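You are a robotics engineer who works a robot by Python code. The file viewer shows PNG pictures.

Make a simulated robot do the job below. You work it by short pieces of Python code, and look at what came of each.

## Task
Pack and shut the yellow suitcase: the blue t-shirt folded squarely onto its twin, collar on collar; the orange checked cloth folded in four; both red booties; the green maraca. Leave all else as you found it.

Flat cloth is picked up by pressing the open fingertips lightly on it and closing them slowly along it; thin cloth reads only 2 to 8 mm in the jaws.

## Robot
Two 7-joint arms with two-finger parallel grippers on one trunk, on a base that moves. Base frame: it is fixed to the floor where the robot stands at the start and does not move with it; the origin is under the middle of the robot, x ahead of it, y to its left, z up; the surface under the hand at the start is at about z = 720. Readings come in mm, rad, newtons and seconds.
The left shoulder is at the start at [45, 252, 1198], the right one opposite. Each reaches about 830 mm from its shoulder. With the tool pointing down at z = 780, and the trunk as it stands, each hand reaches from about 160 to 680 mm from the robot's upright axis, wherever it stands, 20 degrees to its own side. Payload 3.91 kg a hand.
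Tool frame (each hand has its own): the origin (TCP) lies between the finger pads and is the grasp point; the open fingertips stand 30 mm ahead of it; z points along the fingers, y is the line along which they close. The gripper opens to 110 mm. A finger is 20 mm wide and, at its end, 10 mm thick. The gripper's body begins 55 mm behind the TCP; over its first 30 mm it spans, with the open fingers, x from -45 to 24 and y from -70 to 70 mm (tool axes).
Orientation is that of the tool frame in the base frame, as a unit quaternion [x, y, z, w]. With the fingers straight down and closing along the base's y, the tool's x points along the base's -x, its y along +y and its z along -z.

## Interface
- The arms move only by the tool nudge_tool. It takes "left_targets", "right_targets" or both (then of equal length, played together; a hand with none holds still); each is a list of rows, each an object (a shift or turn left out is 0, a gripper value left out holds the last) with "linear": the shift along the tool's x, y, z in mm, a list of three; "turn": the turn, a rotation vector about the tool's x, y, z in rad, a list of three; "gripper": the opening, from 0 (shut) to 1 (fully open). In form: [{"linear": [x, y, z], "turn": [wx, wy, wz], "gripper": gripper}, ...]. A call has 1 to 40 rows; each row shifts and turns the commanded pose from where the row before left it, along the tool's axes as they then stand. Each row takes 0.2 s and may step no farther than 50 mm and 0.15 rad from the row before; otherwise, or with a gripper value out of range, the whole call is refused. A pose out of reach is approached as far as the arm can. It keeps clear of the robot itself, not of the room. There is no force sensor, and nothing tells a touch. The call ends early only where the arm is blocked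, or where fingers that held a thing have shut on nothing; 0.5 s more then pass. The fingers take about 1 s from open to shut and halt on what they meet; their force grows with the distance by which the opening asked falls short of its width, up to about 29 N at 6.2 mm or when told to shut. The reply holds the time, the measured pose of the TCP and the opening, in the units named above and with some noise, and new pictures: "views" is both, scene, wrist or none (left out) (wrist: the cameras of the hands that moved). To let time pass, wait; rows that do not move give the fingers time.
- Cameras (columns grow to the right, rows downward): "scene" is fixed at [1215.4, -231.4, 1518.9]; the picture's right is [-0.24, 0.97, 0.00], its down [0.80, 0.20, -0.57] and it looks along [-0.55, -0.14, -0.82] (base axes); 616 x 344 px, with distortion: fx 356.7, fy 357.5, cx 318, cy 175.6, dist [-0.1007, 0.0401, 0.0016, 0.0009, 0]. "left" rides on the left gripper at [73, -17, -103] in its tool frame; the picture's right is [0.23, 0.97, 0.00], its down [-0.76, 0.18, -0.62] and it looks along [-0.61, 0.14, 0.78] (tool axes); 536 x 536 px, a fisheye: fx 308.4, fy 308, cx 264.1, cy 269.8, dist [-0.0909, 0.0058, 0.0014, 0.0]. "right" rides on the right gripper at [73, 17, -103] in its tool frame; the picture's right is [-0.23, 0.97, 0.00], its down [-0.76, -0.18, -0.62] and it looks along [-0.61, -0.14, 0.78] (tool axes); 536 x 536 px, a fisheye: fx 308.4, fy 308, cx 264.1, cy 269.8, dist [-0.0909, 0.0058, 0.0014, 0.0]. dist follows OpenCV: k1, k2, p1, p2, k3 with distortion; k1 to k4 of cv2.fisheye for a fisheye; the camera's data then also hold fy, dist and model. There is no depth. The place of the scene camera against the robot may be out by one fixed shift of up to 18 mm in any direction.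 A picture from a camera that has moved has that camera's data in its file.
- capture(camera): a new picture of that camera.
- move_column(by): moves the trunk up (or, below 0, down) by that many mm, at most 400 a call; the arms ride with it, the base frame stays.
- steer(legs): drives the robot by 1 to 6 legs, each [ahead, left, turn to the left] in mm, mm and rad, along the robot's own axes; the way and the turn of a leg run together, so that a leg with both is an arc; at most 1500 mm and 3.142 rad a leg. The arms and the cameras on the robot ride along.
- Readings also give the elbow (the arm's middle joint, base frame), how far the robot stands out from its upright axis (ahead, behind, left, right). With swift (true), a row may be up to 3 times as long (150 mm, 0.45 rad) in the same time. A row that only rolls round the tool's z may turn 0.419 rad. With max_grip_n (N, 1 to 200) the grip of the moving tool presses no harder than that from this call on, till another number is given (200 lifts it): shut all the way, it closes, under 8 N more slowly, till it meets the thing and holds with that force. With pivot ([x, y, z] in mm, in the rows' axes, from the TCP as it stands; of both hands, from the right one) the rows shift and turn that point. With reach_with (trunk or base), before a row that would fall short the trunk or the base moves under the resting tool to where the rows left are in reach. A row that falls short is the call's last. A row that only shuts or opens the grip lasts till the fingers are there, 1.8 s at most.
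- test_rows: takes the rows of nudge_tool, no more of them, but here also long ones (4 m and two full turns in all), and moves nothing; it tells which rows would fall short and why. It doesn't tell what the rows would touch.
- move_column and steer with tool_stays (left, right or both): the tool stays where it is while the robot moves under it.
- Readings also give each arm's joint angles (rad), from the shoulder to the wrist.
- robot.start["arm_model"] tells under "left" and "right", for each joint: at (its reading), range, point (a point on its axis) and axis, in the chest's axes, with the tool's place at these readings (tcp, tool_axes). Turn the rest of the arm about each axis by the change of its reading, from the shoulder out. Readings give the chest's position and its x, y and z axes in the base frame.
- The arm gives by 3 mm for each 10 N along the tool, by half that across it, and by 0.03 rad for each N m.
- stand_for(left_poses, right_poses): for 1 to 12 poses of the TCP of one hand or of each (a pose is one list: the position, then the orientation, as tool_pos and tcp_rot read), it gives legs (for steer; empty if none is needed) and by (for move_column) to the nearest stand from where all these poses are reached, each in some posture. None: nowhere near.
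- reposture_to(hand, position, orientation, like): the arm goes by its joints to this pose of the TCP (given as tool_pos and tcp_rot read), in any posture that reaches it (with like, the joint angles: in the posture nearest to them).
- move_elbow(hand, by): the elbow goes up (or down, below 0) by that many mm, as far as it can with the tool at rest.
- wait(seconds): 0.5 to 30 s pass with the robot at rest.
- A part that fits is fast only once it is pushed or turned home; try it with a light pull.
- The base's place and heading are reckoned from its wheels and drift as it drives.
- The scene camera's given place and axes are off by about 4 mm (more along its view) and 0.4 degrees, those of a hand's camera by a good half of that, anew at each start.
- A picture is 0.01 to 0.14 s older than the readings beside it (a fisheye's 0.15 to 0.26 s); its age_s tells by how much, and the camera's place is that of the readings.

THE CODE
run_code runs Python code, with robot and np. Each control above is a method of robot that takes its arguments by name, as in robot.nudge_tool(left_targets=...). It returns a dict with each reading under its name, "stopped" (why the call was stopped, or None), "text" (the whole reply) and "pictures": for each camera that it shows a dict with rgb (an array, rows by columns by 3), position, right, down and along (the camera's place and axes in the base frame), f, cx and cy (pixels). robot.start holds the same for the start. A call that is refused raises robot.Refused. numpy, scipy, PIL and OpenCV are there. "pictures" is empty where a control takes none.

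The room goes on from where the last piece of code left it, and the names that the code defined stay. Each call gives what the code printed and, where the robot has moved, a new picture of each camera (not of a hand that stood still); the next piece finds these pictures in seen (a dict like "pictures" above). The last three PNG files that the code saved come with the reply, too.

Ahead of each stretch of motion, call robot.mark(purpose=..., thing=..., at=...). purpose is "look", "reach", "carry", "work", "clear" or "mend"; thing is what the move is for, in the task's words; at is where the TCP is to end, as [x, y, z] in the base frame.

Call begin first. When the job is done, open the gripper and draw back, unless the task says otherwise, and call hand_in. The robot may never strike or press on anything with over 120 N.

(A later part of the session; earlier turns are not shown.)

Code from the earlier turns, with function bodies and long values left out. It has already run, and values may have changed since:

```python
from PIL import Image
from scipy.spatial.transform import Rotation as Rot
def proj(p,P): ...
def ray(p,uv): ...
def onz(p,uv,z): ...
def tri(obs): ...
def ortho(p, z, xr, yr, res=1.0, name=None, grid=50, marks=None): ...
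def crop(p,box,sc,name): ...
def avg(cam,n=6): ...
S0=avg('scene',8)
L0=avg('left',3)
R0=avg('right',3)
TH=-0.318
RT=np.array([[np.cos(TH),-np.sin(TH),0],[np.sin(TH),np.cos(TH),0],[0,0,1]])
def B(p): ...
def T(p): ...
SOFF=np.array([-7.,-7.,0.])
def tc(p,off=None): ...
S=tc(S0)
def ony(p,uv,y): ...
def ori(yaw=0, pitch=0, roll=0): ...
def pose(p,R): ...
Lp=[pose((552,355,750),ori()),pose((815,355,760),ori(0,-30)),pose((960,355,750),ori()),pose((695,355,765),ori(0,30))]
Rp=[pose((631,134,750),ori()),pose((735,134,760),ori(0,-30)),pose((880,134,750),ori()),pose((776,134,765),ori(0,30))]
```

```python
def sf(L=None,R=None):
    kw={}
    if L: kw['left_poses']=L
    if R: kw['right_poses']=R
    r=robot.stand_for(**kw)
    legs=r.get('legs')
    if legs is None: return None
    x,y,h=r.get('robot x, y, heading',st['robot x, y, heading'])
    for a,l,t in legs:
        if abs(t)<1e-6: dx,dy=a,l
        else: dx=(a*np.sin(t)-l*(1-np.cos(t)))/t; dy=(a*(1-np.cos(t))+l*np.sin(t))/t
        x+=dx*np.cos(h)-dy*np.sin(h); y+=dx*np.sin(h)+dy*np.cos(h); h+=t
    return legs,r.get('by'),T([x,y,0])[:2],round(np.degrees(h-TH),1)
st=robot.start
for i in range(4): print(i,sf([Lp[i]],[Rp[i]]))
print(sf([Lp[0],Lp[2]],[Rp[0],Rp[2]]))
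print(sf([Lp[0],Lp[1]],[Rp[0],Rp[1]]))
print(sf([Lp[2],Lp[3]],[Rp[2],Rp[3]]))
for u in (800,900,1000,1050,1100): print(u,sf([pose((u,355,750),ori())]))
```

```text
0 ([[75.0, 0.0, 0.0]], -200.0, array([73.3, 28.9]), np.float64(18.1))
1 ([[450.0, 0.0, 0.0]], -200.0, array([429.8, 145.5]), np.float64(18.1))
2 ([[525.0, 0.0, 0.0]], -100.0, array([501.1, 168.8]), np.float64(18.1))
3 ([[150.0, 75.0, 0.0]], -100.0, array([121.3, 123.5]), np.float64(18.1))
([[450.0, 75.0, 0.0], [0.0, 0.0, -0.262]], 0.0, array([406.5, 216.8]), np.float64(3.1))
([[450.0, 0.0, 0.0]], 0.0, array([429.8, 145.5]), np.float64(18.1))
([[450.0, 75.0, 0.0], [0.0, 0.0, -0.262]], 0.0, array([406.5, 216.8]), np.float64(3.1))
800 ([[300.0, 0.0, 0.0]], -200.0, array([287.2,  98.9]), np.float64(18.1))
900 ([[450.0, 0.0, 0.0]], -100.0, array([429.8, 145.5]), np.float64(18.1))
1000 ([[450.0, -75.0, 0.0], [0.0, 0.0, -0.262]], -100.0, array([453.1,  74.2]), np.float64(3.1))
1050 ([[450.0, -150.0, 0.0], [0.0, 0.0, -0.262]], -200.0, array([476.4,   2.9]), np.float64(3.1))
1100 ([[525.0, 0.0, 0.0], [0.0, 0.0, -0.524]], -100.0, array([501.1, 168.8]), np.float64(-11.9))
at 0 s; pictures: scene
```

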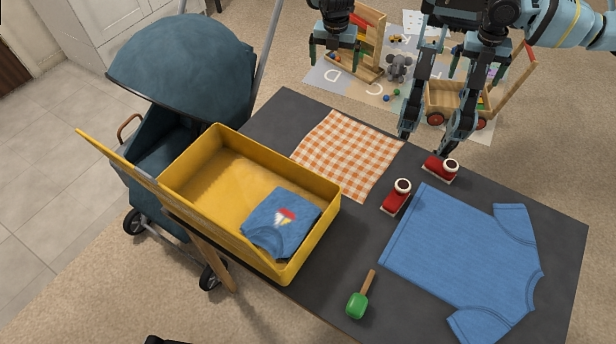

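```python
from scipy.optimize import least_squares
AM=robot.start['arm_model']
def rodr(a,t):
    K=np.array([[0,-a[2],a[1]],[a[2],0,-a[0]],[-a[1],a[0],0]]); return np.eye(3)+np.sin(t)*K+(1-np.cos(t))*K@K
MD={}
for h in AM:
    m=AM[h]; ax=np.array(m['axis']); ax/=np.linalg.norm(ax,axis=1)[:,None]
    MD[h]=dict(at=np.array(m['at']),ax=ax,pt=np.array(m['point']),tcp=np.array(m['tcp']),R=np.array(m['tool_axes']).T,lo=np.array(m['range'])[:,0],hi=np.array(m['range'])[:,1])
def fk(h,q,allp=False):
    m=MD[h];R=np.eye(3);t=np.zeros(3);pts=[]
    for i in range(7):
        pts.append(R@m['pt'][i]+t)
        Ri=rodr(m['ax'][i],q[i]-m['at'][i]); ti=m['pt'][i]-Ri@m['pt'][i]
        t=R@ti+t; R=R@Ri
    if allp: return R@m['tcp']+t,R@m['R'],np.array(pts)
    return R@m['tcp']+t,R@m['R']
def chest(u,v,hd,dz=0,dx=0,pitch=19.8):
    Rz=Rot.from_euler('z',hd,degrees=True).as_matrix()
    return np.array([u,v,0])+Rz@np.array([22.5+dx,-4.6*0,1204.8+dz]),Rz@Rot.from_euler('y',pitch,degrees=True).as_matrix()
def ik(h,C,p,R,q0,mar=0.08):
    cp,cR=C; pl=cR.T@(np.array(p,float)-cp); Rl=cR.T@R; m=MD[h]
    lo=m['lo']+mar;hi=m['hi']-mar;q0=np.clip(q0,lo+1e-3,hi-1e-3)
    def f(q):
        a,b=fk(h,q); return np.r_[a-pl,200*Rot.from_matrix(b@Rl.T).as_rotvec(),0.7*(q-q0)]
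    r=least_squares(f,q0,bounds=(lo,hi),max_nfev=60)
    return r.x,np.linalg.norm(r.fun[:3]),np.degrees(np.linalg.norm(r.fun[3:6])/200)
qL=np.array(st['left_joint angles']);qR=np.array(st['right_joint angles'])
def chk(h,C,seq,q0,pr=True):
    q=q0;w=0
    for p,R in seq:
        q,e,a=ik(h,C,p,R,q); w=max(w,e+3*a)
        if pr:
            el=C[0]+C[1]@fk(h,q,True)[2][3]
            print(h[0],np.array(p),'err %.1f %.1f'%(e,a),np.array2string(q,precision=2),'elbow',el.round())
    return w
Ls=[((552,355,800),ori()),((552,355,750),ori()),((683,355,880),ori(0,-15)),((815,355,760),ori(0,-30)),((960,355,750),ori()),((830,355,880),ori(0,25)),((695,355,765),ori(0,45))]
Rs=[((631,134,800),ori()),((631,134,750),ori()),((683,134,800),ori(0,-15)),((735,134,760),ori(0,-30)),((880,134,750),ori()),((830,134,800),ori(0,25)),((776,134,765),ori(0,45))]
for u,dz in((350,0),(400,0),(350,-100)):
    print(u,dz)
    C=chest(u,240,0,dz); chk('left',C,Ls,qL); chk('right',C,Rs,qR)
```

```text
350 0
l [552 355 800] err 0.0 0.0 [ 1.27  0.6  -1.83  2.37 -2.39  1.56 -1.28] elbow [ 619.  655. 1016.]
l [552 355 750] err 0.0 0.0 [ 1.21  0.59 -1.89  2.24 -2.48  1.45 -1.33] elbow [ 607.  653. 1000.]
l [683 355 880] err 0.0 0.0 [ 1.47  0.6  -1.49  2.02 -1.72  1.61 -1.72] elbow [ 656.  654. 1075.]
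l [815 355 760] err 0.0 0.0 [ 1.39  0.2  -1.48  0.9  -1.62  1.64 -2.44] elbow [ 680.  529. 1035.]
l [960 355 750] err 0.0 0.0 [ 1.49 -0.03 -1.54  0.4  -1.78  1.19 -2.69] elbow [ 693.  453. 1060.]
l [830 355 880] err 0.0 0.0 [ 1.45  0.58 -1.48  1.95 -2.42  1.47 -1.77] elbow [ 656.  649. 1068.]
l [695 355 765] err 9.4 5.9 [ 1.73  0.13 -2.49  2.09 -2.78  1.53 -0.64] elbow [ 713.  519. 1112.]
r [631 134 800] err 0.0 0.0 [ 0.65  0.45 -0.99  2.18  0.54 -1.93  1.17] elbow [ 502. -134.  907.]
r [631 134 750] err 0.0 0.0 [ 0.61  0.46 -1.03  2.06  0.48 -1.78  1.13] elbow [ 488. -137.  904.]
r [683 134 800] err 0.0 0.0 [ 0.88  0.41 -0.98  1.87  0.92 -1.93  1.13] elbow [ 566. -121.  935.]
r [735 134 760] err 0.0 0.0 [ 1.    0.26 -0.97  1.35  1.06 -1.93  0.88] elbow [603. -74. 948.]
r [880 134 750] err 0.0 0.0 [ 1.15  0.21 -1.03  1.14  0.77 -1.51  0.74] elbow [641. -57. 980.]
r [830 134 800] err 0.0 0.0 [ 0.96  0.43 -1.07  1.79  0.36 -1.5   1.06] elbow [ 585. -126.  951.]
r [776 134 765] err 0.0 0.0 [ 0.75  0.51 -1.22  1.92 -0.2  -1.33  1.31] elbow [ 521. -149.  922.]
400 0
l [552 355 800] err 4.8 0.9 [ 1.33  0.5  -2.04  2.43 -2.45  1.55 -1.06] elbow [ 689.  627. 1019.]
l [552 355 750] err 0.0 0.0 [ 1.27  0.51 -2.1   2.32 -2.56  1.44 -1.1 ] elbow [ 675.  631. 1004.]
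l [683 355 880] err 0.0 0.0 [ 1.56  0.62 -1.65  2.19 -1.71  1.5  -1.57] elbow [ 710.  661. 1095.]
l [815 355 760] err 0.0 0.0 [ 1.41  0.33 -1.61  1.22 -1.54  1.55 -2.26] elbow [ 724.  573. 1040.]
l [960 355 750] err 0.0 0.0 [ 1.49  0.23 -1.65  0.96 -1.83  1.2  -2.34] elbow [ 742.  538. 1059.]
l [830 355 880] err 0.0 0.0 [ 1.49  0.61 -1.59  2.11 -2.44  1.51 -1.61] elbow [ 704.  659. 1078.]
l [695 355 765] err 11.9 6.8 [ 1.65  0.09 -2.49  2.16 -2.78  1.69 -0.58] elbow [ 756.  505. 1086.]
r [631 134 800] err 0.0 0.0 [ 0.61  0.5  -1.1   2.3   0.5  -1.93  1.29] elbow [ 535. -148.  908.]
r [631 134 750] err 0.0 0.0 [ 0.58  0.52 -1.14  2.17  0.43 -1.77  1.25] elbow [ 523. -153.  906.]
r [683 134 800] err 0.0 0.0 [ 0.81  0.46 -1.03  2.03  0.91 -1.93  1.23] elbow [ 594. -136.  928.]
r [735 134 760] err 0.0 0.0 [ 0.91  0.34 -0.99  1.56  1.08 -1.93  1.  ] elbow [627. -98. 934.]
r [880 134 750] err 0.0 0.0 [ 1.06  0.31 -1.06  1.39  0.75 -1.57  0.87] elbow [666. -88. 963.]
r [830 134 800] err 0.0 0.0 [ 0.9   0.48 -1.12  1.95  0.31 -1.56  1.15] elbow [ 615. -142.  944.]
r [776 134 765] err 0.0 0.0 [ 0.71  0.55 -1.31  2.03 -0.28 -1.41  1.39] elbow [ 555. -161.  921.]
350 -100
l [552 355 800] err 23.6 6.1 [ 1.88  0.39 -2.03  2.43 -1.85  1.31 -1.06] elbow [ 709.  594. 1074.]
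l [552 355 750] err 9.6 2.2 [ 1.94  0.29 -2.3   2.43 -2.1   1.11 -0.89] elbow [ 717.  566. 1086.]
l [683 355 880] err 0.0 0.0 [ 2.08  0.58 -1.86  2.11 -1.29  1.35 -1.7 ] elbow [ 683.  651. 1137.]
l [815 355 760] err 0.0 0.0 [ 1.76  0.3  -1.87  1.19 -1.18  1.54 -2.31] elbow [ 712.  563. 1038.]
l [960 355 750] err 0.0 0.0 [ 1.79  0.16 -1.92  0.87 -1.43  1.21 -2.44] elbow [ 720.  518. 1045.]
l [830 355 880] err 0.0 0.0 [ 1.99  0.58 -1.8   2.04 -2.05  1.34 -1.59] elbow [ 685.  651. 1113.]
l [695 355 765] err 0.0 0.0 [ 1.94  0.21 -2.45  2.38 -2.78  1.61 -0.63] elbow [ 721.  544. 1083.]
r [631 134 800] err 0.0 0.0 [ 1.15  0.54 -1.24  2.36  1.02 -1.93  1.6 ] elbow [ 614. -160.  898.]
r [631 134 750] err 0.0 0.0 [ 1.08  0.57 -1.32  2.28  0.89 -1.81  1.53] elbow [ 596. -168.  885.]
r [683 134 800] err 0.0 0.0 [ 1.21  0.5  -1.13  2.03  1.3  -1.92  1.4 ] elbow [ 631. -148.  909.]
r [735 134 760] err 0.0 0.0 [ 1.25  0.4  -1.16  1.58  1.43 -1.93  1.13] elbow [ 648. -115.  910.]
r [880 134 750] err 0.0 0.0 [ 1.39  0.34 -1.23  1.37  1.06 -1.6   0.93] elbow [676. -98. 945.]
r [830 134 800] err 0.0 0.0 [ 1.31  0.52 -1.26  1.96  0.66 -1.62  1.26] elbow [ 646. -154.  934.]
r [776 134 765] err 0.0 0.0 [ 1.14  0.59 -1.46  2.17  0.07 -1.59  1.48] elbow [ 603. -172.  896.]
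at 0 s; pictures: none, as the robot has not moved
```

```python
Rr=tc(R0)
n=np.cross(ray(Rr,(5,195)),ray(Rr,(95,218)))
for uv in [(250,113),(262,70),(272,35),(281,0)]:
    d=ray(S,uv); t=((Rr['position']-S['position'])@n)/(d@n); print(S['position']+t*d)
crop(R0,(0,40,240,420),4,'cr.png')
crop(S0,(90,0,330,180),6,'c.png')
print(S['position'])
```

```text
[ 612.5 -509.8  641.9]
[ 522.1 -508.5  764.3]
[ 453.5 -507.3  857.3]
[ 388.4 -510.8  943.8]
[1222.4  151.4 1518.9]
at 0 s; pictures: cr.png, c.png
```

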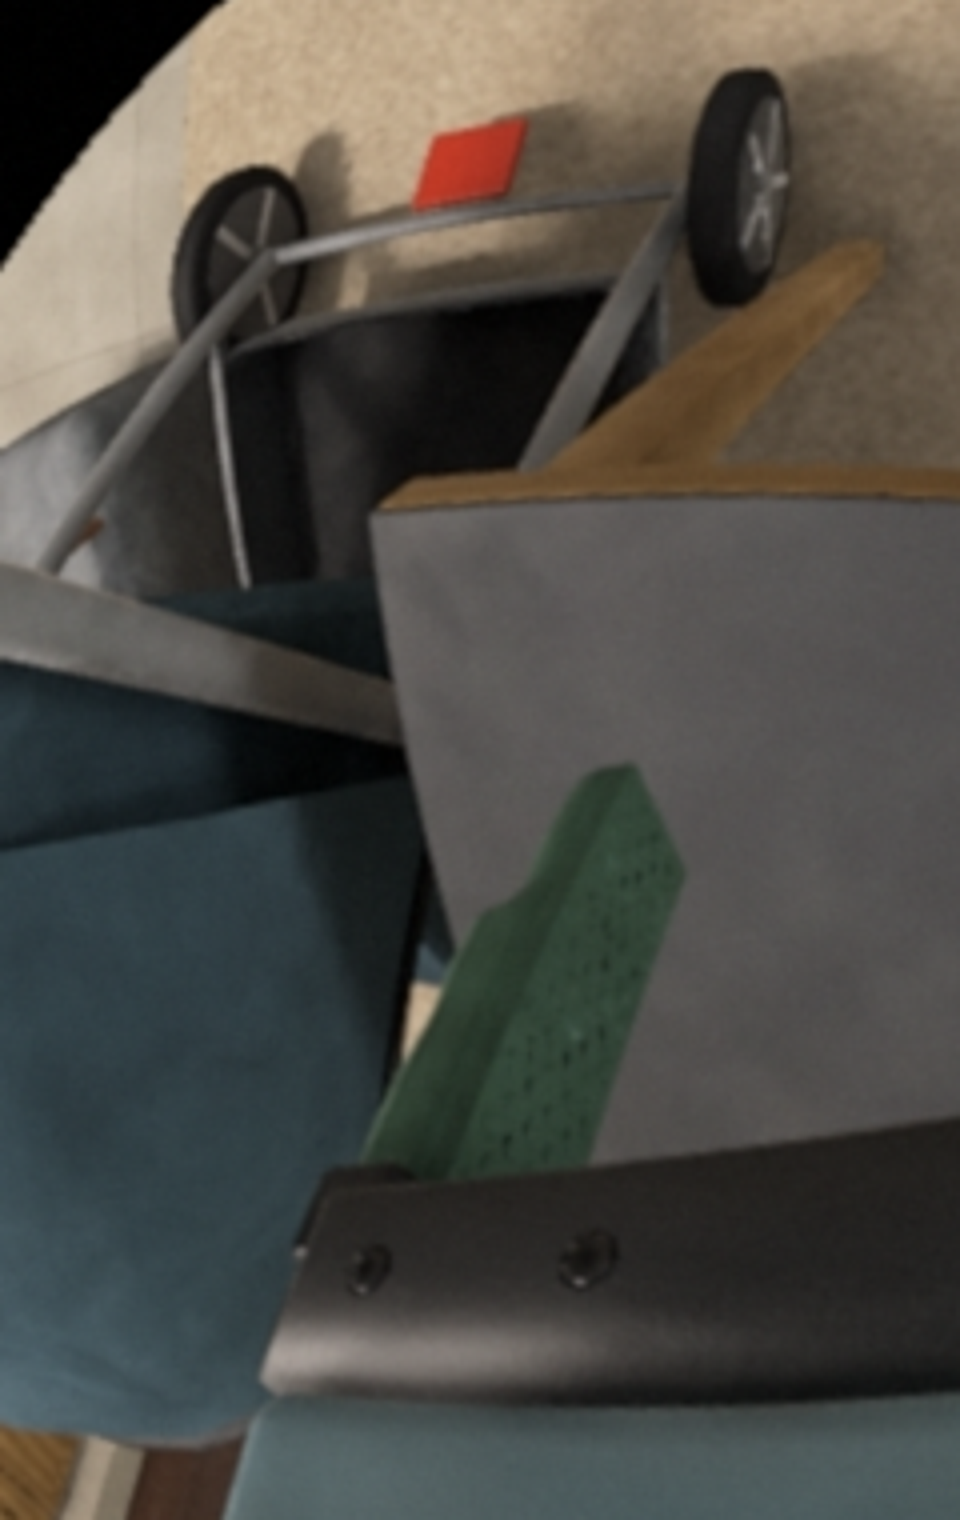

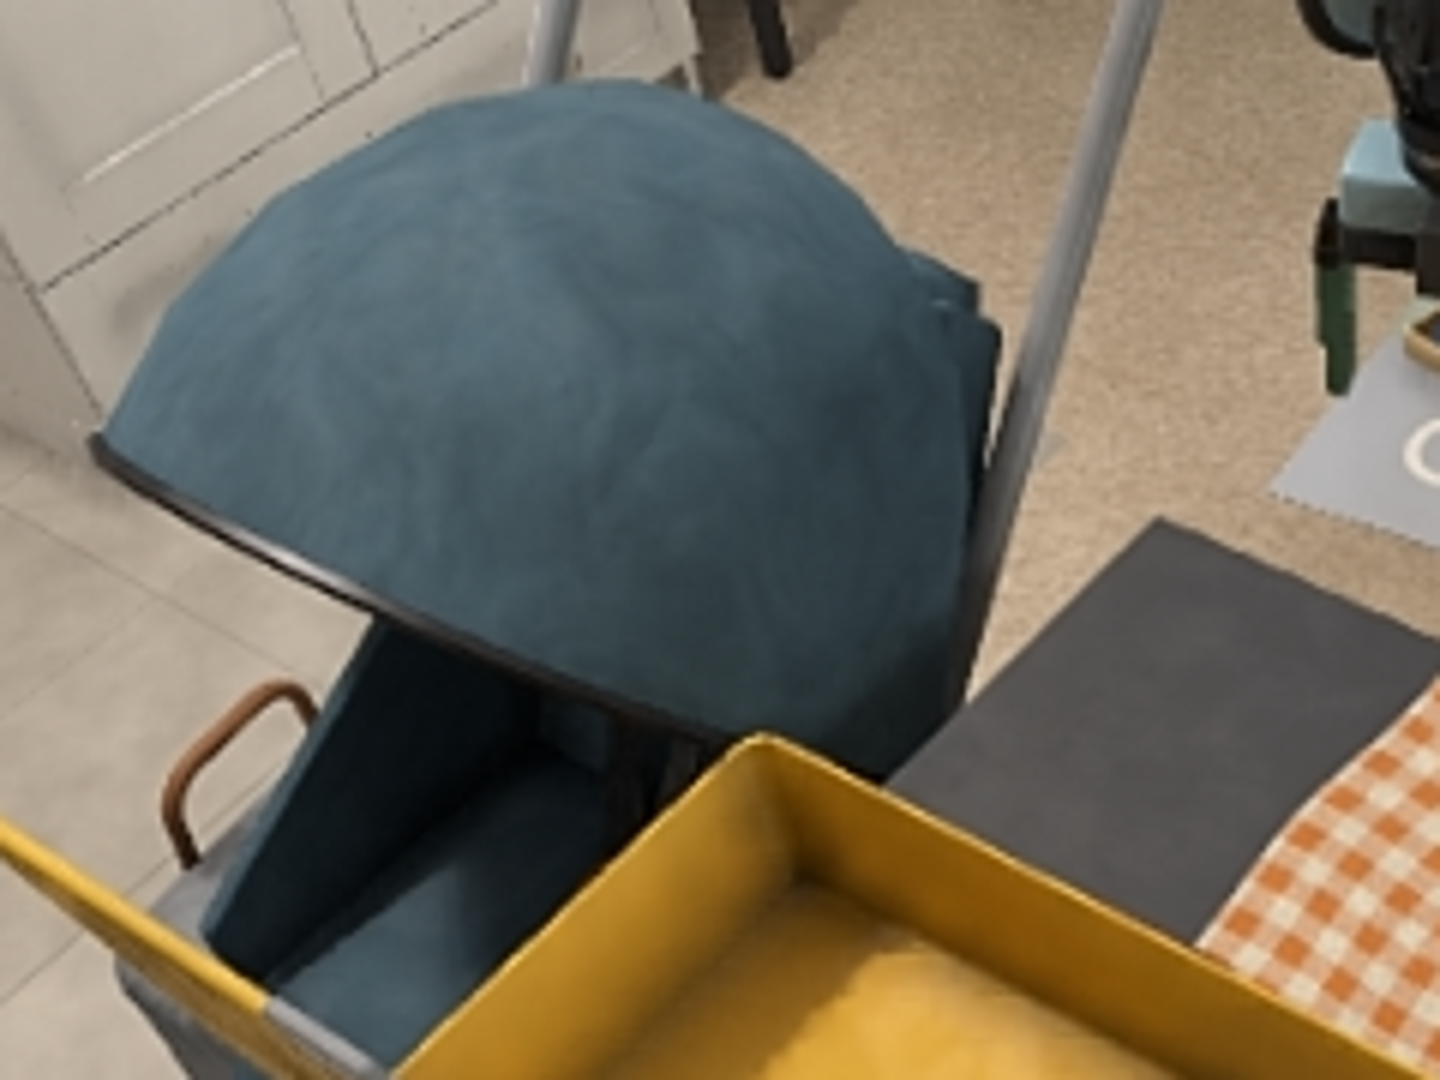

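```python
def Rw(yaw,tu=0,tv=0):
    # tool down with given yaw, then fingers tilted toward +u by tu and toward +v by tv (degrees)
    return (Rot.from_euler('y',-tu,degrees=True)*Rot.from_euler('x',tv,degrees=True)).as_matrix()@ori(yaw)
def tp(F,R): return (np.array(F,float)-30*R[:,2],R)
def lin(seq,n=4):
    out=[seq[0]]
    for (p0,R0_),(p1,R1) in zip(seq,seq[1:]):
        rv=Rot.from_matrix(R0_.T@R1).as_rotvec()
        for k in range(1,n+1): out.append((p0+(p1-p0)*k/n,R0_@Rot.from_rotvec(rv*k/n).as_matrix()))
    return out
Ls=[tp((565,355,780),Rw(-45)),tp((565,355,720),Rw(-90)),tp((683,355,820),Rw(-90,-20)),tp((785,355,735),Rw(-90,-40)),tp((950,355,720),Rw(-90)),tp((830,355,820),Rw(-90,20)),tp((730,355,740),Rw(-90,40))]
Rs=[tp((640,122,780),Rw(45)),tp((640,122,720),Rw(90)),tp((683,122,750),Rw(90,-20)),tp((712,122,735),Rw(90,-40)),tp((870,122,720),Rw(90)),tp((830,122,750),Rw(90,20)),tp((800,122,735),Rw(90,40))]
for u,v in((375,235),(375,200),(350,200)):
    print(u,v)
    C=chest(u,v,0); chk('left',C,Ls,qL); chk('right',C,Rs,qR)
```

```text
375 235
l [565. 355. 810.] err 0.0 0.0 [ 1.46  0.55 -2.03  2.43 -2.36  1.46 -1.91] elbow [ 678.  637. 1054.]
l [565. 355. 750.] err 0.0 0.0 [ 1.55  0.41 -2.29  2.27 -2.44  1.22 -2.56] elbow [ 703.  600. 1068.]
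l [693.3 355.  848.2] err 19.5 12.1 [ 2.2   0.24 -2.49  2.15 -1.58  0.68 -2.92] elbow [ 737.  548. 1268.]
l [804.3 355.  758. ] err 56.3 38.1 [ 1.97  0.21 -2.49  1.78 -1.6   0.66 -2.92] elbow [ 746.  540. 1191.]
l [950. 355. 750.] err 32.1 21.9 [ 1.89  0.17 -2.49  1.4  -1.99  0.57 -2.92] elbow [ 747.  524. 1167.]
l [819.7 355.  848.2] err 0.0 0.0 [ 2.17  0.28 -2.46  1.98 -2.15  0.81 -2.73] elbow [ 737.  559. 1257.]
l [710.7 355.  763. ] err 6.6 4.3 [ 1.73  0.18 -2.49  2.12 -2.78  1.47 -2.23] elbow [ 737.  529. 1115.]
r [640. 122. 810.] err 0.0 0.0 [ 0.68  0.5  -1.04  2.26  0.58 -1.93  0.47] elbow [ 532. -155.  916.]
r [640. 122. 750.] err 0.0 0.0 [ 0.8   0.58 -1.28  2.11  0.6  -1.66 -0.23] elbow [ 553. -174.  937.]
r [693.3 122.  778.2] err 0.0 0.0 [ 0.93  0.46 -1.1   1.82  1.05 -1.83 -0.42] elbow [ 599. -142.  948.]
r [731.3 122.  758. ] err 0.0 0.0 [ 1.04  0.3  -1.09  1.31  1.28 -1.93 -0.66] elbow [636. -90. 957.]
r [870. 122. 750.] err 0.0 0.0 [ 1.15  0.33 -1.15  1.33  0.85 -1.5  -0.69] elbow [658. -98. 981.]
r [819.7 122.  778.2] err 0.0 0.0 [ 1.    0.5  -1.2   1.83  0.46 -1.48 -0.41] elbow [ 611. -151.  962.]
r [780.7 122.  758. ] err 0.0 0.0 [ 0.83  0.56 -1.33  1.96 -0.08 -1.38 -0.19] elbow [ 562. -169.  938.]
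375 200
l [565. 355. 810.] err 9.3 1.8 [ 1.62  0.59 -2.2   2.43 -2.33  1.3  -1.89] elbow [ 689.  617. 1096.]
l [565. 355. 750.] err 0.0 0.0 [ 1.69  0.42 -2.47  2.31 -2.5   1.09 -2.46] elbow [ 715.  569. 1104.]
l [693.3 355.  848.2] err 21.8 13.0 [ 2.19  0.36 -2.49  2.19 -1.67  0.75 -2.92] elbow [ 729.  552. 1260.]
l [804.3 355.  758. ] err 57.8 38.8 [ 1.96  0.29 -2.49  1.81 -1.66  0.7  -2.92] elbow [ 741.  531. 1189.]
l [950. 355. 750.] err 31.7 22.4 [ 1.9   0.24 -2.49  1.44 -2.05  0.57 -2.92] elbow [ 743.  514. 1167.]
l [819.7 355.  848.2] err 0.0 0.0 [ 2.18  0.38 -2.48  2.02 -2.2   0.81 -2.77] elbow [ 727.  559. 1257.]
l [710.7 355.  763. ] err 11.2 7.3 [ 1.75  0.28 -2.49  2.16 -2.78  1.44 -2.29] elbow [ 732.  527. 1120.]
r [640. 122. 810.] err 0.0 0.0 [ 0.77  0.42 -1.15  2.2   0.6  -1.93  0.56] elbow [ 557. -163.  916.]
r [640. 122. 750.] err 0.0 0.0 [ 0.89  0.48 -1.38  2.05  0.62 -1.66 -0.14] elbow [ 580. -181.  937.]
r [693.3 122.  778.2] err 0.0 0.0 [ 1.    0.39 -1.19  1.77  1.07 -1.79 -0.36] elbow [ 618. -153.  951.]
r [731.3 122.  758. ] err 0.0 0.0 [ 1.07  0.22 -1.12  1.25  1.28 -1.91 -0.63] elbow [644. -98. 958.]
r [870. 122. 750.] err 0.0 0.0 [ 1.18  0.25 -1.2   1.28  0.85 -1.49 -0.65] elbow [ 667. -107.  984.]
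r [819.7 122.  778.2] err 0.0 0.0 [ 1.05  0.41 -1.26  1.78  0.46 -1.5  -0.35] elbow [ 628. -159.  963.]
r [780.7 122.  758. ] err 0.0 0.0 [ 0.9   0.47 -1.42  1.91 -0.07 -1.43 -0.13] elbow [ 584. -176.  937.]
350 200
l [565. 355. 810.] err 0.0 0.0 [ 1.48  0.71 -2.    2.43 -2.34  1.4  -2.06] elbow [ 631.  648. 1072.]
l [565. 355. 750.] err 0.0 0.0 [ 1.56  0.58 -2.26  2.27 -2.43  1.18 -2.73] elbow [ 658.  614. 1079.]
l [693.3 355.  848.2] err 25.7 15.6 [ 2.19  0.35 -2.49  2.15 -1.67  0.75 -2.92] elbow [ 705.  549. 1262.]
l [804.3 355.  758. ] err 61.3 41.4 [ 1.97  0.28 -2.49  1.76 -1.67  0.68 -2.92] elbow [ 717.  528. 1190.]
l [950. 355. 750.] err 35.7 24.9 [ 1.88  0.23 -2.49  1.37 -2.06  0.54 -2.92] elbow [ 719.  510. 1162.]
l [819.7 355.  848.2] err 0.0 0.0 [ 2.18  0.36 -2.49  1.93 -2.13  0.76 -2.86] elbow [ 704.  554. 1258.]
l [710.7 355.  763. ] err 9.4 6.5 [ 1.78  0.3  -2.49  2.11 -2.78  1.36 -2.32] elbow [ 708.  533. 1130.]
r [640. 122. 810.] err 0.0 0.0 [ 0.78  0.4  -1.08  2.13  0.61 -1.93  0.49] elbow [ 537. -157.  916.]
r [640. 122. 750.] err 0.0 0.0 [ 0.89  0.47 -1.32  1.99  0.64 -1.66 -0.21] elbow [ 557. -175.  936.]
r [693.3 122.  778.2] err 0.0 0.0 [ 1.    0.35 -1.14  1.68  1.06 -1.81 -0.43] elbow [ 598. -142.  951.]
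r [731.3 122.  758. ] err 0.0 0.0 [ 1.1   0.16 -1.08  1.12  1.24 -1.93 -0.71] elbow [628. -81. 964.]
r [870. 122. 750.] err 0.0 0.0 [ 1.2   0.19 -1.16  1.14  0.84 -1.47 -0.73] elbow [650. -89. 990.]
r [819.7 122.  778.2] err 0.0 0.0 [ 1.06  0.38 -1.22  1.69  0.47 -1.47 -0.42] elbow [ 608. -149.  963.]
r [780.7 122.  758. ] err 0.0 0.0 [ 0.9   0.45 -1.35  1.85 -0.05 -1.38 -0.19] elbow [ 562. -169.  936.]
at 0 s; pictures: none, as the robot has not moved
```

```python
Ls=[tp((565,355,780),Rw(45)),tp((565,355,720),Rw(90)),tp((683,355,820),Rw(90,-20)),tp((785,355,735),Rw(90,-40)),tp((950,355,720),Rw(90)),tp((830,355,820),Rw(90,20)),tp((730,355,740),Rw(90,40))]
C=chest(368,230,0); chk('left',C,Ls,qL)
def leg_to(st,u,v,hd):
    x,y,h=st['robot x, y, heading']; g=B([u,v,0]); t=np.radians(hd)+TH-h
    dx=(g[0]-x)*np.cos(h)+(g[1]-y)*np.sin(h); dy=-(g[0]-x)*np.sin(h)+(g[1]-y)*np.cos(h)
    if abs(t)<1e-4: return [float(dx),float(dy),0.]
    M=np.array([[np.sin(t),-(1-np.cos(t))],[1-np.cos(t),np.sin(t)]])/t
    a,l=np.linalg.solve(M,[dx,dy]); return [float(a),float(l),float(t)]
def show(r):
    print('stopped:',r['stopped'],'t',r.get('time_s'))
    for h in('left','right'):
        if h+'_tool_pos' in r:
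            R=RT.T@Rot.from_quat(r[h+'_tcp_rot']).as_matrix(); p=T(r[h+'_tool_pos'])
            print(h,'tip',p+30*R[:,2],'open',r[h+'_opening'],'z',np.array2string(R[:,2],precision=2),'q',np.array2string(np.array(r[h+'_joint angles']),precision=2),'elb',T(r[h+'_elbow']).round())
    x,y,hh=r['robot x, y, heading']; print('base',T([x,y,0])[:2],round(np.degrees(hh-TH),1),'chest',T(r['chest position']),r['stands out'])
lg=leg_to(st,368,230,0); print(lg)
robot.mark(purpose='reach',thing='blue t-shirt',at=list(map(float,B([565,355,750]))))
st=robot.steer(legs=[lg]); show(st)
```

```text
l [565. 355. 810.] err 0.0 0.0 [ 1.08  0.66 -1.64  2.42 -2.44  1.68 -0.62] elbow [597. 662. 988.]
l [565. 355. 750.] err 0.0 0.0 [ 0.83  0.66 -1.51  2.26 -2.62  1.62 -0.03] elbow [541. 663. 950.]
l [693.3 355.  848.2] err 0.0 0.0 [ 1.11  0.54 -1.15  1.95 -1.88  1.86 -0.29] elbow [625. 631. 991.]
l [804.3 355.  758. ] err 0.0 0.0 [ 1.24  0.16 -1.18  0.84 -1.82  1.88 -0.93] elbow [ 677.  509. 1000.]
l [950. 355. 750.] err 0.0 0.0 [ 1.34  0.16 -1.24  0.81 -2.14  1.34 -0.95] elbow [ 695.  506. 1026.]
l [819.7 355.  848.2] err 0.0 0.0 [ 1.16  0.57 -1.21  1.96 -2.52  1.59 -0.36] elbow [ 631.  637. 1002.]
l [710.7 355.  763. ] err 6.9 4.5 [ 1.75  0.2  -2.49  2.11 -2.78  1.44  0.89] elbow [ 730.  530. 1119.]
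[398.35657777604297, 164.687633377362, -0.316]
stopped: None t 2.9
left tip [712.8 209.9 881.3] open 109.9 z [-0. -0. -1.] q [ 1.57  0.23 -1.52  1.9  -1.9   1.65 -1.51] elb [ 709.  518. 1086.]
right tip [ 730.5 -179.5  859.7] open 109.9 z [ 0.  0. -1.] q [ 0.55  1.02 -0.26  2.04  1.07 -1.79  0.55] elb [ 456. -311. 1026.]
base [350.9 219.7] -0.4 chest [ 376.   221.2 1204.5] [440.0, 280.0, 360.0, 610.0]
at 3 s; pictures: scene, right, left
```

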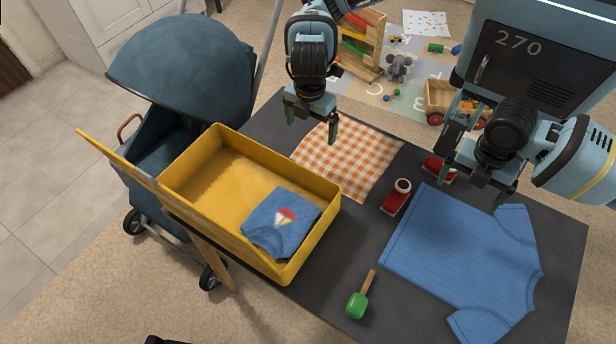

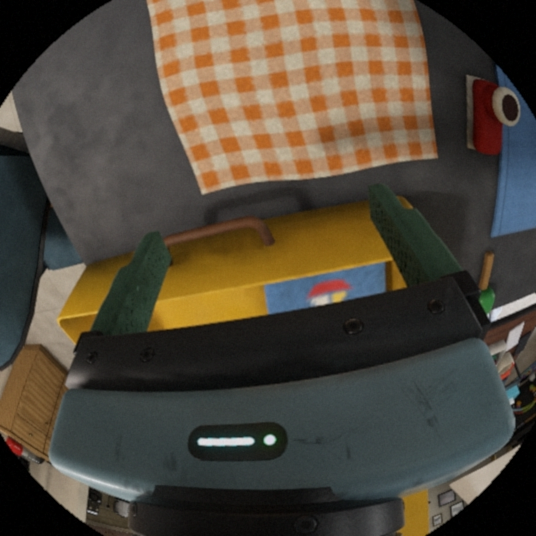

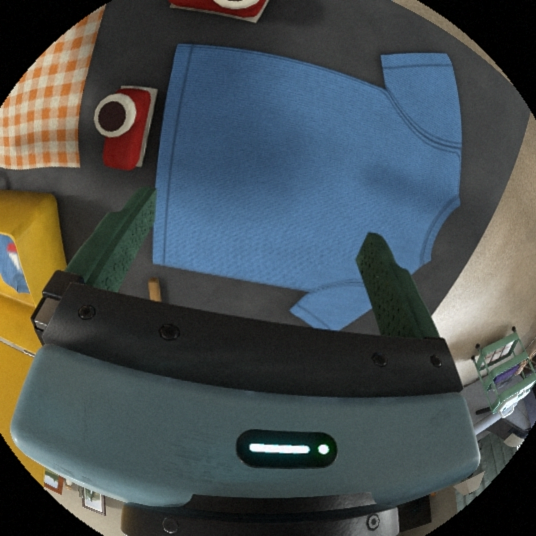

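```python
L1=tc(avg('left',3)); R1=tc(avg('right',3)); S1=tc(avg('scene',4))
ortho(L1,721,(500,1060),(-60,560),0.5,'ol.png')
ortho(R1,721,(500,1060),(-460,200),0.5,'or.png')
crop(R1,(40,170,460,340),4,'cr.png')
```

```text
at 3 s; pictures: ol.png, or.png, cr.png
```

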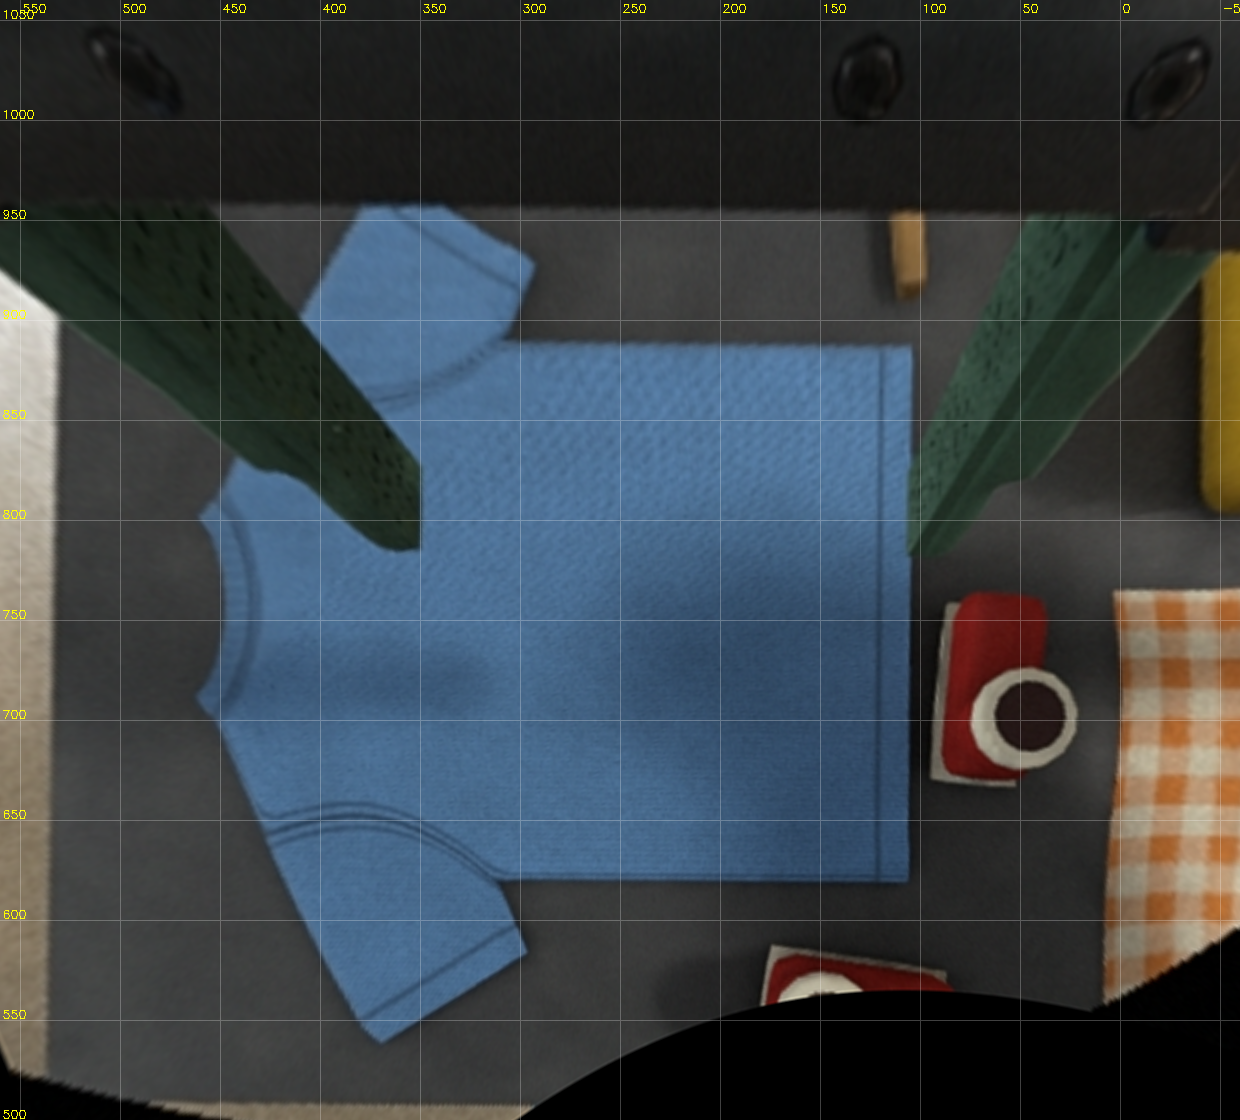

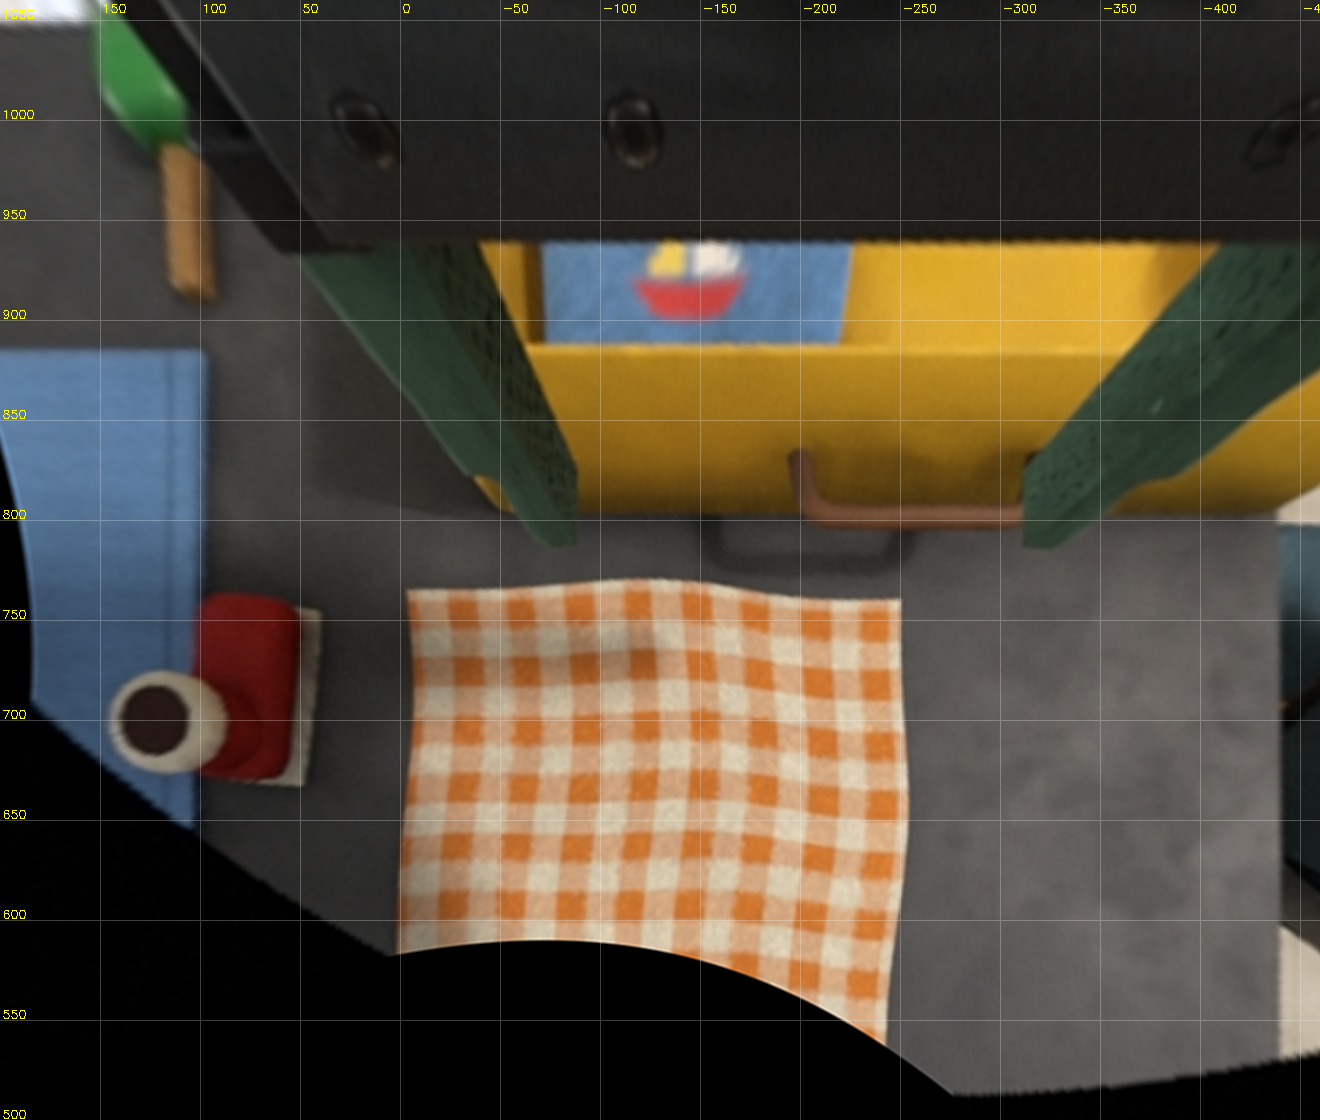

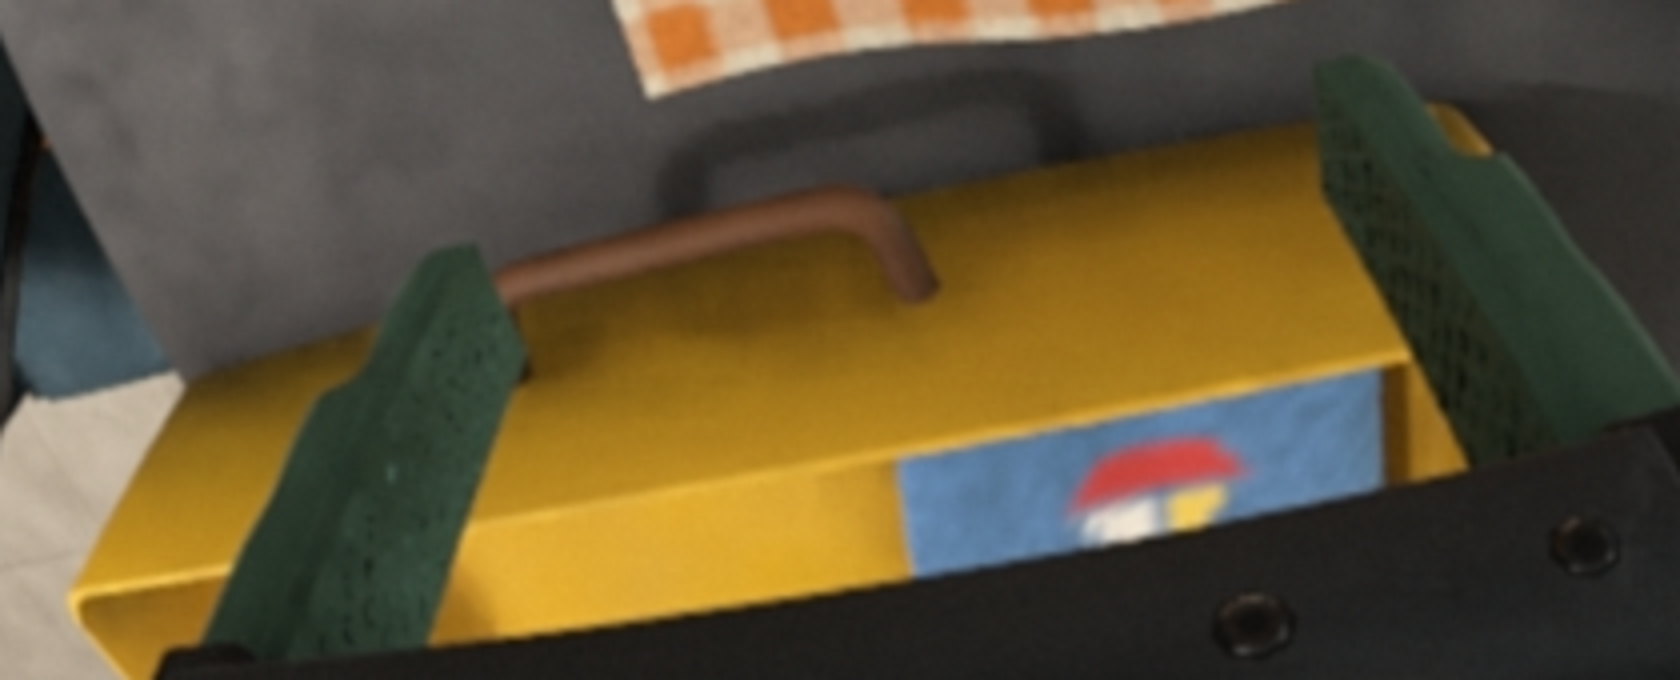

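```python
from scipy.interpolate import PchipInterpolator
CMD={}
def meas(r,h):
    R=RT.T@Rot.from_quat(r[h+'_tcp_rot']).as_matrix(); return T(r[h+'_tool_pos'])+30*R[:,2],R
def sync(r,hs=('left','right')):
    for h in hs:
        F,R=meas(r,h); CMD[h]=[F,R,CMD[h][2] if h in CMD else r[h+'_opening']]
sync(st)
def sample(h,wps,n,ease=True):
    # wps: (s in 0..1, tip, R, opening mm or None); smooth path through them
    F0,R0_,g0=CMD[h]
    ss=[0]+[w[0] for w in wps]; Fs=[F0]+[np.array(w[1],float) for w in wps]; Rs_=[R0_]+[w[2] for w in wps]
    gs=[g0]
    for w in wps: gs.append(gs[-1] if w[3] is None else w[3])
    pf=PchipInterpolator(ss,np.array(Fs)); out=[]
    for k in range(1,n+1):
        t=k/n
        if ease: t=0.5*t+0.5*(0.5-0.5*np.cos(np.pi*t))
        i=min(max(np.searchsorted(ss,t-1e-9)-1,0),len(ss)-2); a=(t-ss[i])/(ss[i+1]-ss[i])
        R=Rs_[i]@Rot.from_rotvec(a*Rot.from_matrix(Rs_[i].T@Rs_[i+1]).as_rotvec()).as_matrix()
        out.append((pf(t),R,gs[i]+(gs[i+1]-gs[i])*a))
    return out
def torows(h,seq):
    F,R,g=CMD[h]; rows=[]
    for F1,R1_,g1 in seq:
        F1=np.array(F1,float)
        d=R.T@((F1-30*R1_[:,2])-(F-30*R[:,2])); w=Rot.from_matrix(R.T@R1_).as_rotvec()
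        row={'linear':[float(x) for x in d],'turn':[float(x) for x in w]}
        if g1 is not None and abs(g1-g)>1e-6: row['gripper']=float(np.clip(g1/110,0,1)); g=g1
        rows.append(row); F,R=F1,R1_
    return rows,[F,R,g]
def play(L=None,R=None,test=False,**kw):
    global st
    args={};end={}
    for h,seq in(('left',L),('right',R)):
        if seq:
            rows,e=torows(h,seq); args[h+'_targets']=rows; end[h]=e
            ml=max(np.linalg.norm(r['linear']) for r in rows); mt=max(np.linalg.norm(r['turn']) for r in rows)
            if test or ml>50 or mt>0.15: print(h,len(rows),'rows; max step %.1f mm %.3f rad'%(ml,mt))
    if test:
        r=robot.test_rows(**args); print(r['text']); return r
    r=robot.nudge_tool(**args,**kw); st=r
    for h in end: CMD[h]=end[h]
    show(r)
    for h in end:
        F,Rm=meas(r,h); print('  ',h,'meas-cmd',F-CMD[h][0],'deg',np.degrees(Rot.from_matrix(Rm@CMD[h][1].T).as_rotvec()))
    return r
Lq=sample('left',[(0.6,(590,340,810),Rw(62),50),(1,(568,362,745),Rw(90),30)],15)
Rq=sample('right',[(0.65,(645,100,825),Rw(70),45),(0.85,(640,120,785),Rw(90),30),(1,(639,120,745),Rw(90),28)],15)
play(Lq,Rq,test=True)
```

```text
left 15 rows; max step 26.7 mm 0.156 rad
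right 15 rows; max step 39.5 mm 0.162 rad
every row is in reach
at 3 s; pictures: scene
```

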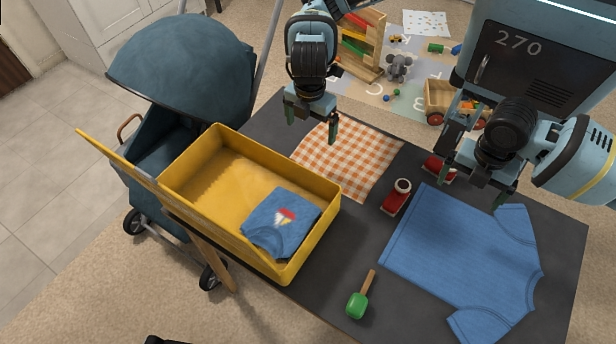

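```python
Lq=sample('left',[(0.6,(590,340,810),Rw(62),50),(1,(568,362,742),Rw(90),30)],17)
Rq=sample('right',[(0.65,(645,100,825),Rw(70),45),(0.85,(640,120,785),Rw(90),30),(1,(639,120,742),Rw(90),28)],17)
def mark(purpose,thing,F): robot.mark(purpose=purpose,thing=thing,at=[float(x) for x in B(np.array(F,float)+[0,0,30])])
mark('reach','blue t-shirt',(568,362,720))
play(Lq,Rq)
def foot(h,z=None):
    F,R=meas(st,h); g=st[h+'_opening']; P=[]
    for s_ in(-1,1):
        for dx in(-10,10):
            for dy in(0,10): P.append(F+R[:,0]*dx+R[:,1]*s_*(g/2+dy))
    return P
L2=tc(avg('left',2)); R2=tc(avg('right',2))
a=ortho(L2,722,(500,660),(270,430),0.25,None,20,foot('left'))
b=ortho(R2,722,(560,720),(40,200),0.25,None,20,foot('right'))
Image.fromarray(np.hstack([a,b])).save('o.png')
```

```text
stopped: None t 6.9
left tip [568.2 362.6 742.1] open 29.0 z [ 0.  0. -1.] q [ 0.98  0.72 -1.57  2.32 -2.51  1.59  0.02] elb [558. 670. 981.]
right tip [639.  119.5 741.9] open 29.0 z [-0.01 -0.   -1.  ] q [ 1.06  0.56 -1.47  2.09  0.77 -1.6  -0.09] elb [ 589. -185.  976.]
base [351.1 219.9] -0.4 chest [ 375.8  221.1 1204.5] [350.0, 280.0, 510.0, 470.0]
   left meas-cmd [0.2 0.6 0.1] deg [ 0.1 -0.1 -0.2]
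   right meas-cmd [ 0.  -0.5 -0.1] deg [-0.1  0.3 -0.2]
at 7 s; pictures: scene, right, left, o.png
```

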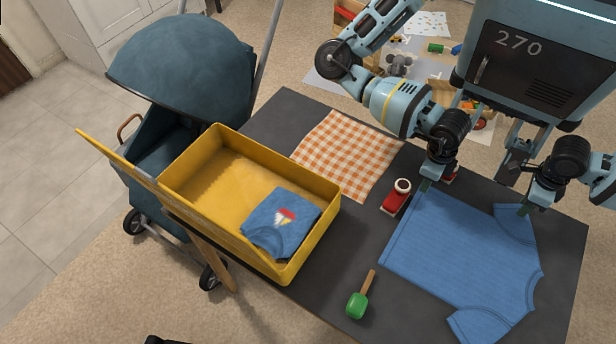

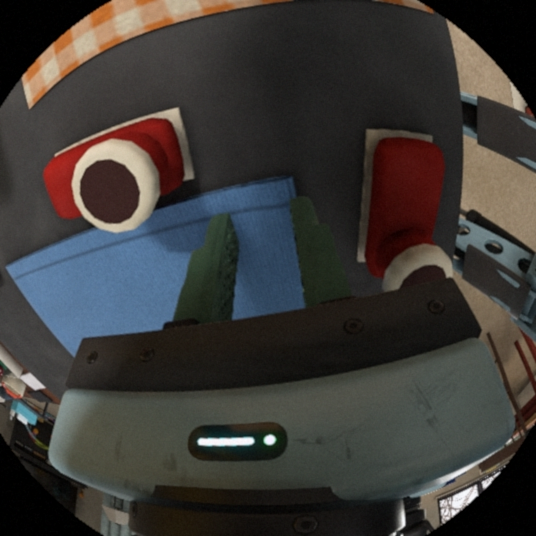

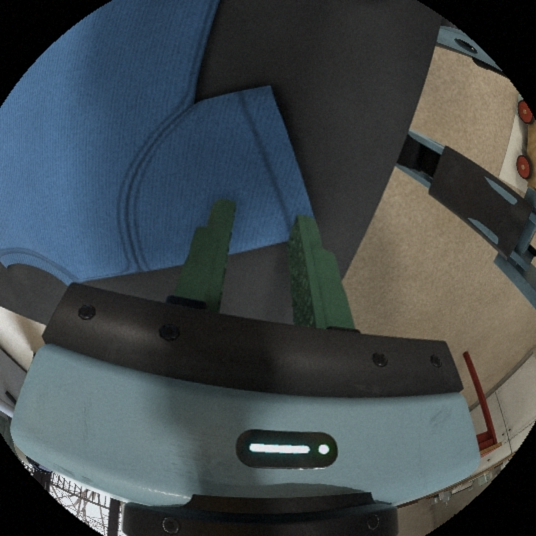

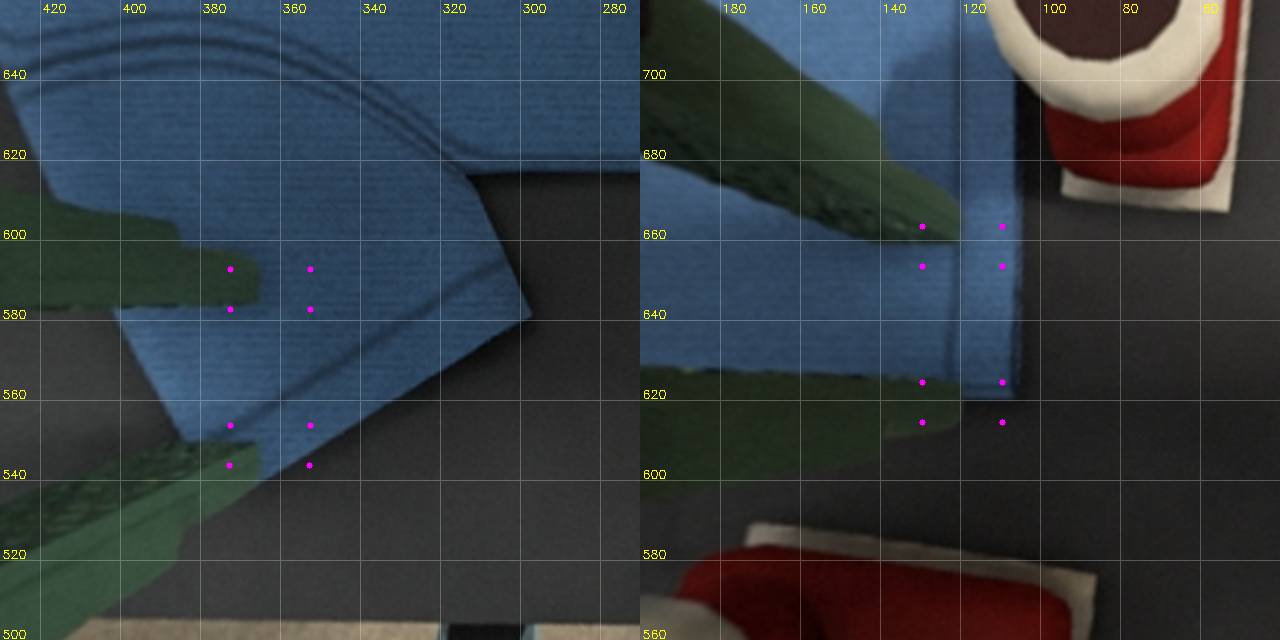

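```python
Lq=sample('left',[(1,(566.5,363,719),Rw(90),None)],5)
Rq=sample('right',[(1,(641.5,122,719),Rw(90),None)],5)
play(Lq,Rq)
```

```text
stopped: None t 8.2
left tip [567.4 363.  723.4] open 29.0 z [ 0.  0. -1.] q [ 0.96  0.72 -1.59  2.27 -2.54  1.54  0.  ] elb [552. 669. 977.]
right tip [641.4 122.1 721.6] open 29.0 z [-0.  0. -1.] q [ 1.04  0.55 -1.49  2.03  0.74 -1.55 -0.12] elb [ 586. -180.  970.]
base [351.1 219.9] -0.4 chest [ 374.7  221.2 1205.1] [350.0, 280.0, 510.0, 460.0]
   left meas-cmd [0.9 0.  4.4] deg [ 0.1 -0.1 -0.3]
   right meas-cmd [-0.1  0.1  2.6] deg [ 0.1  0.1 -0.2]
at 8 s; pictures: scene, right, left
```

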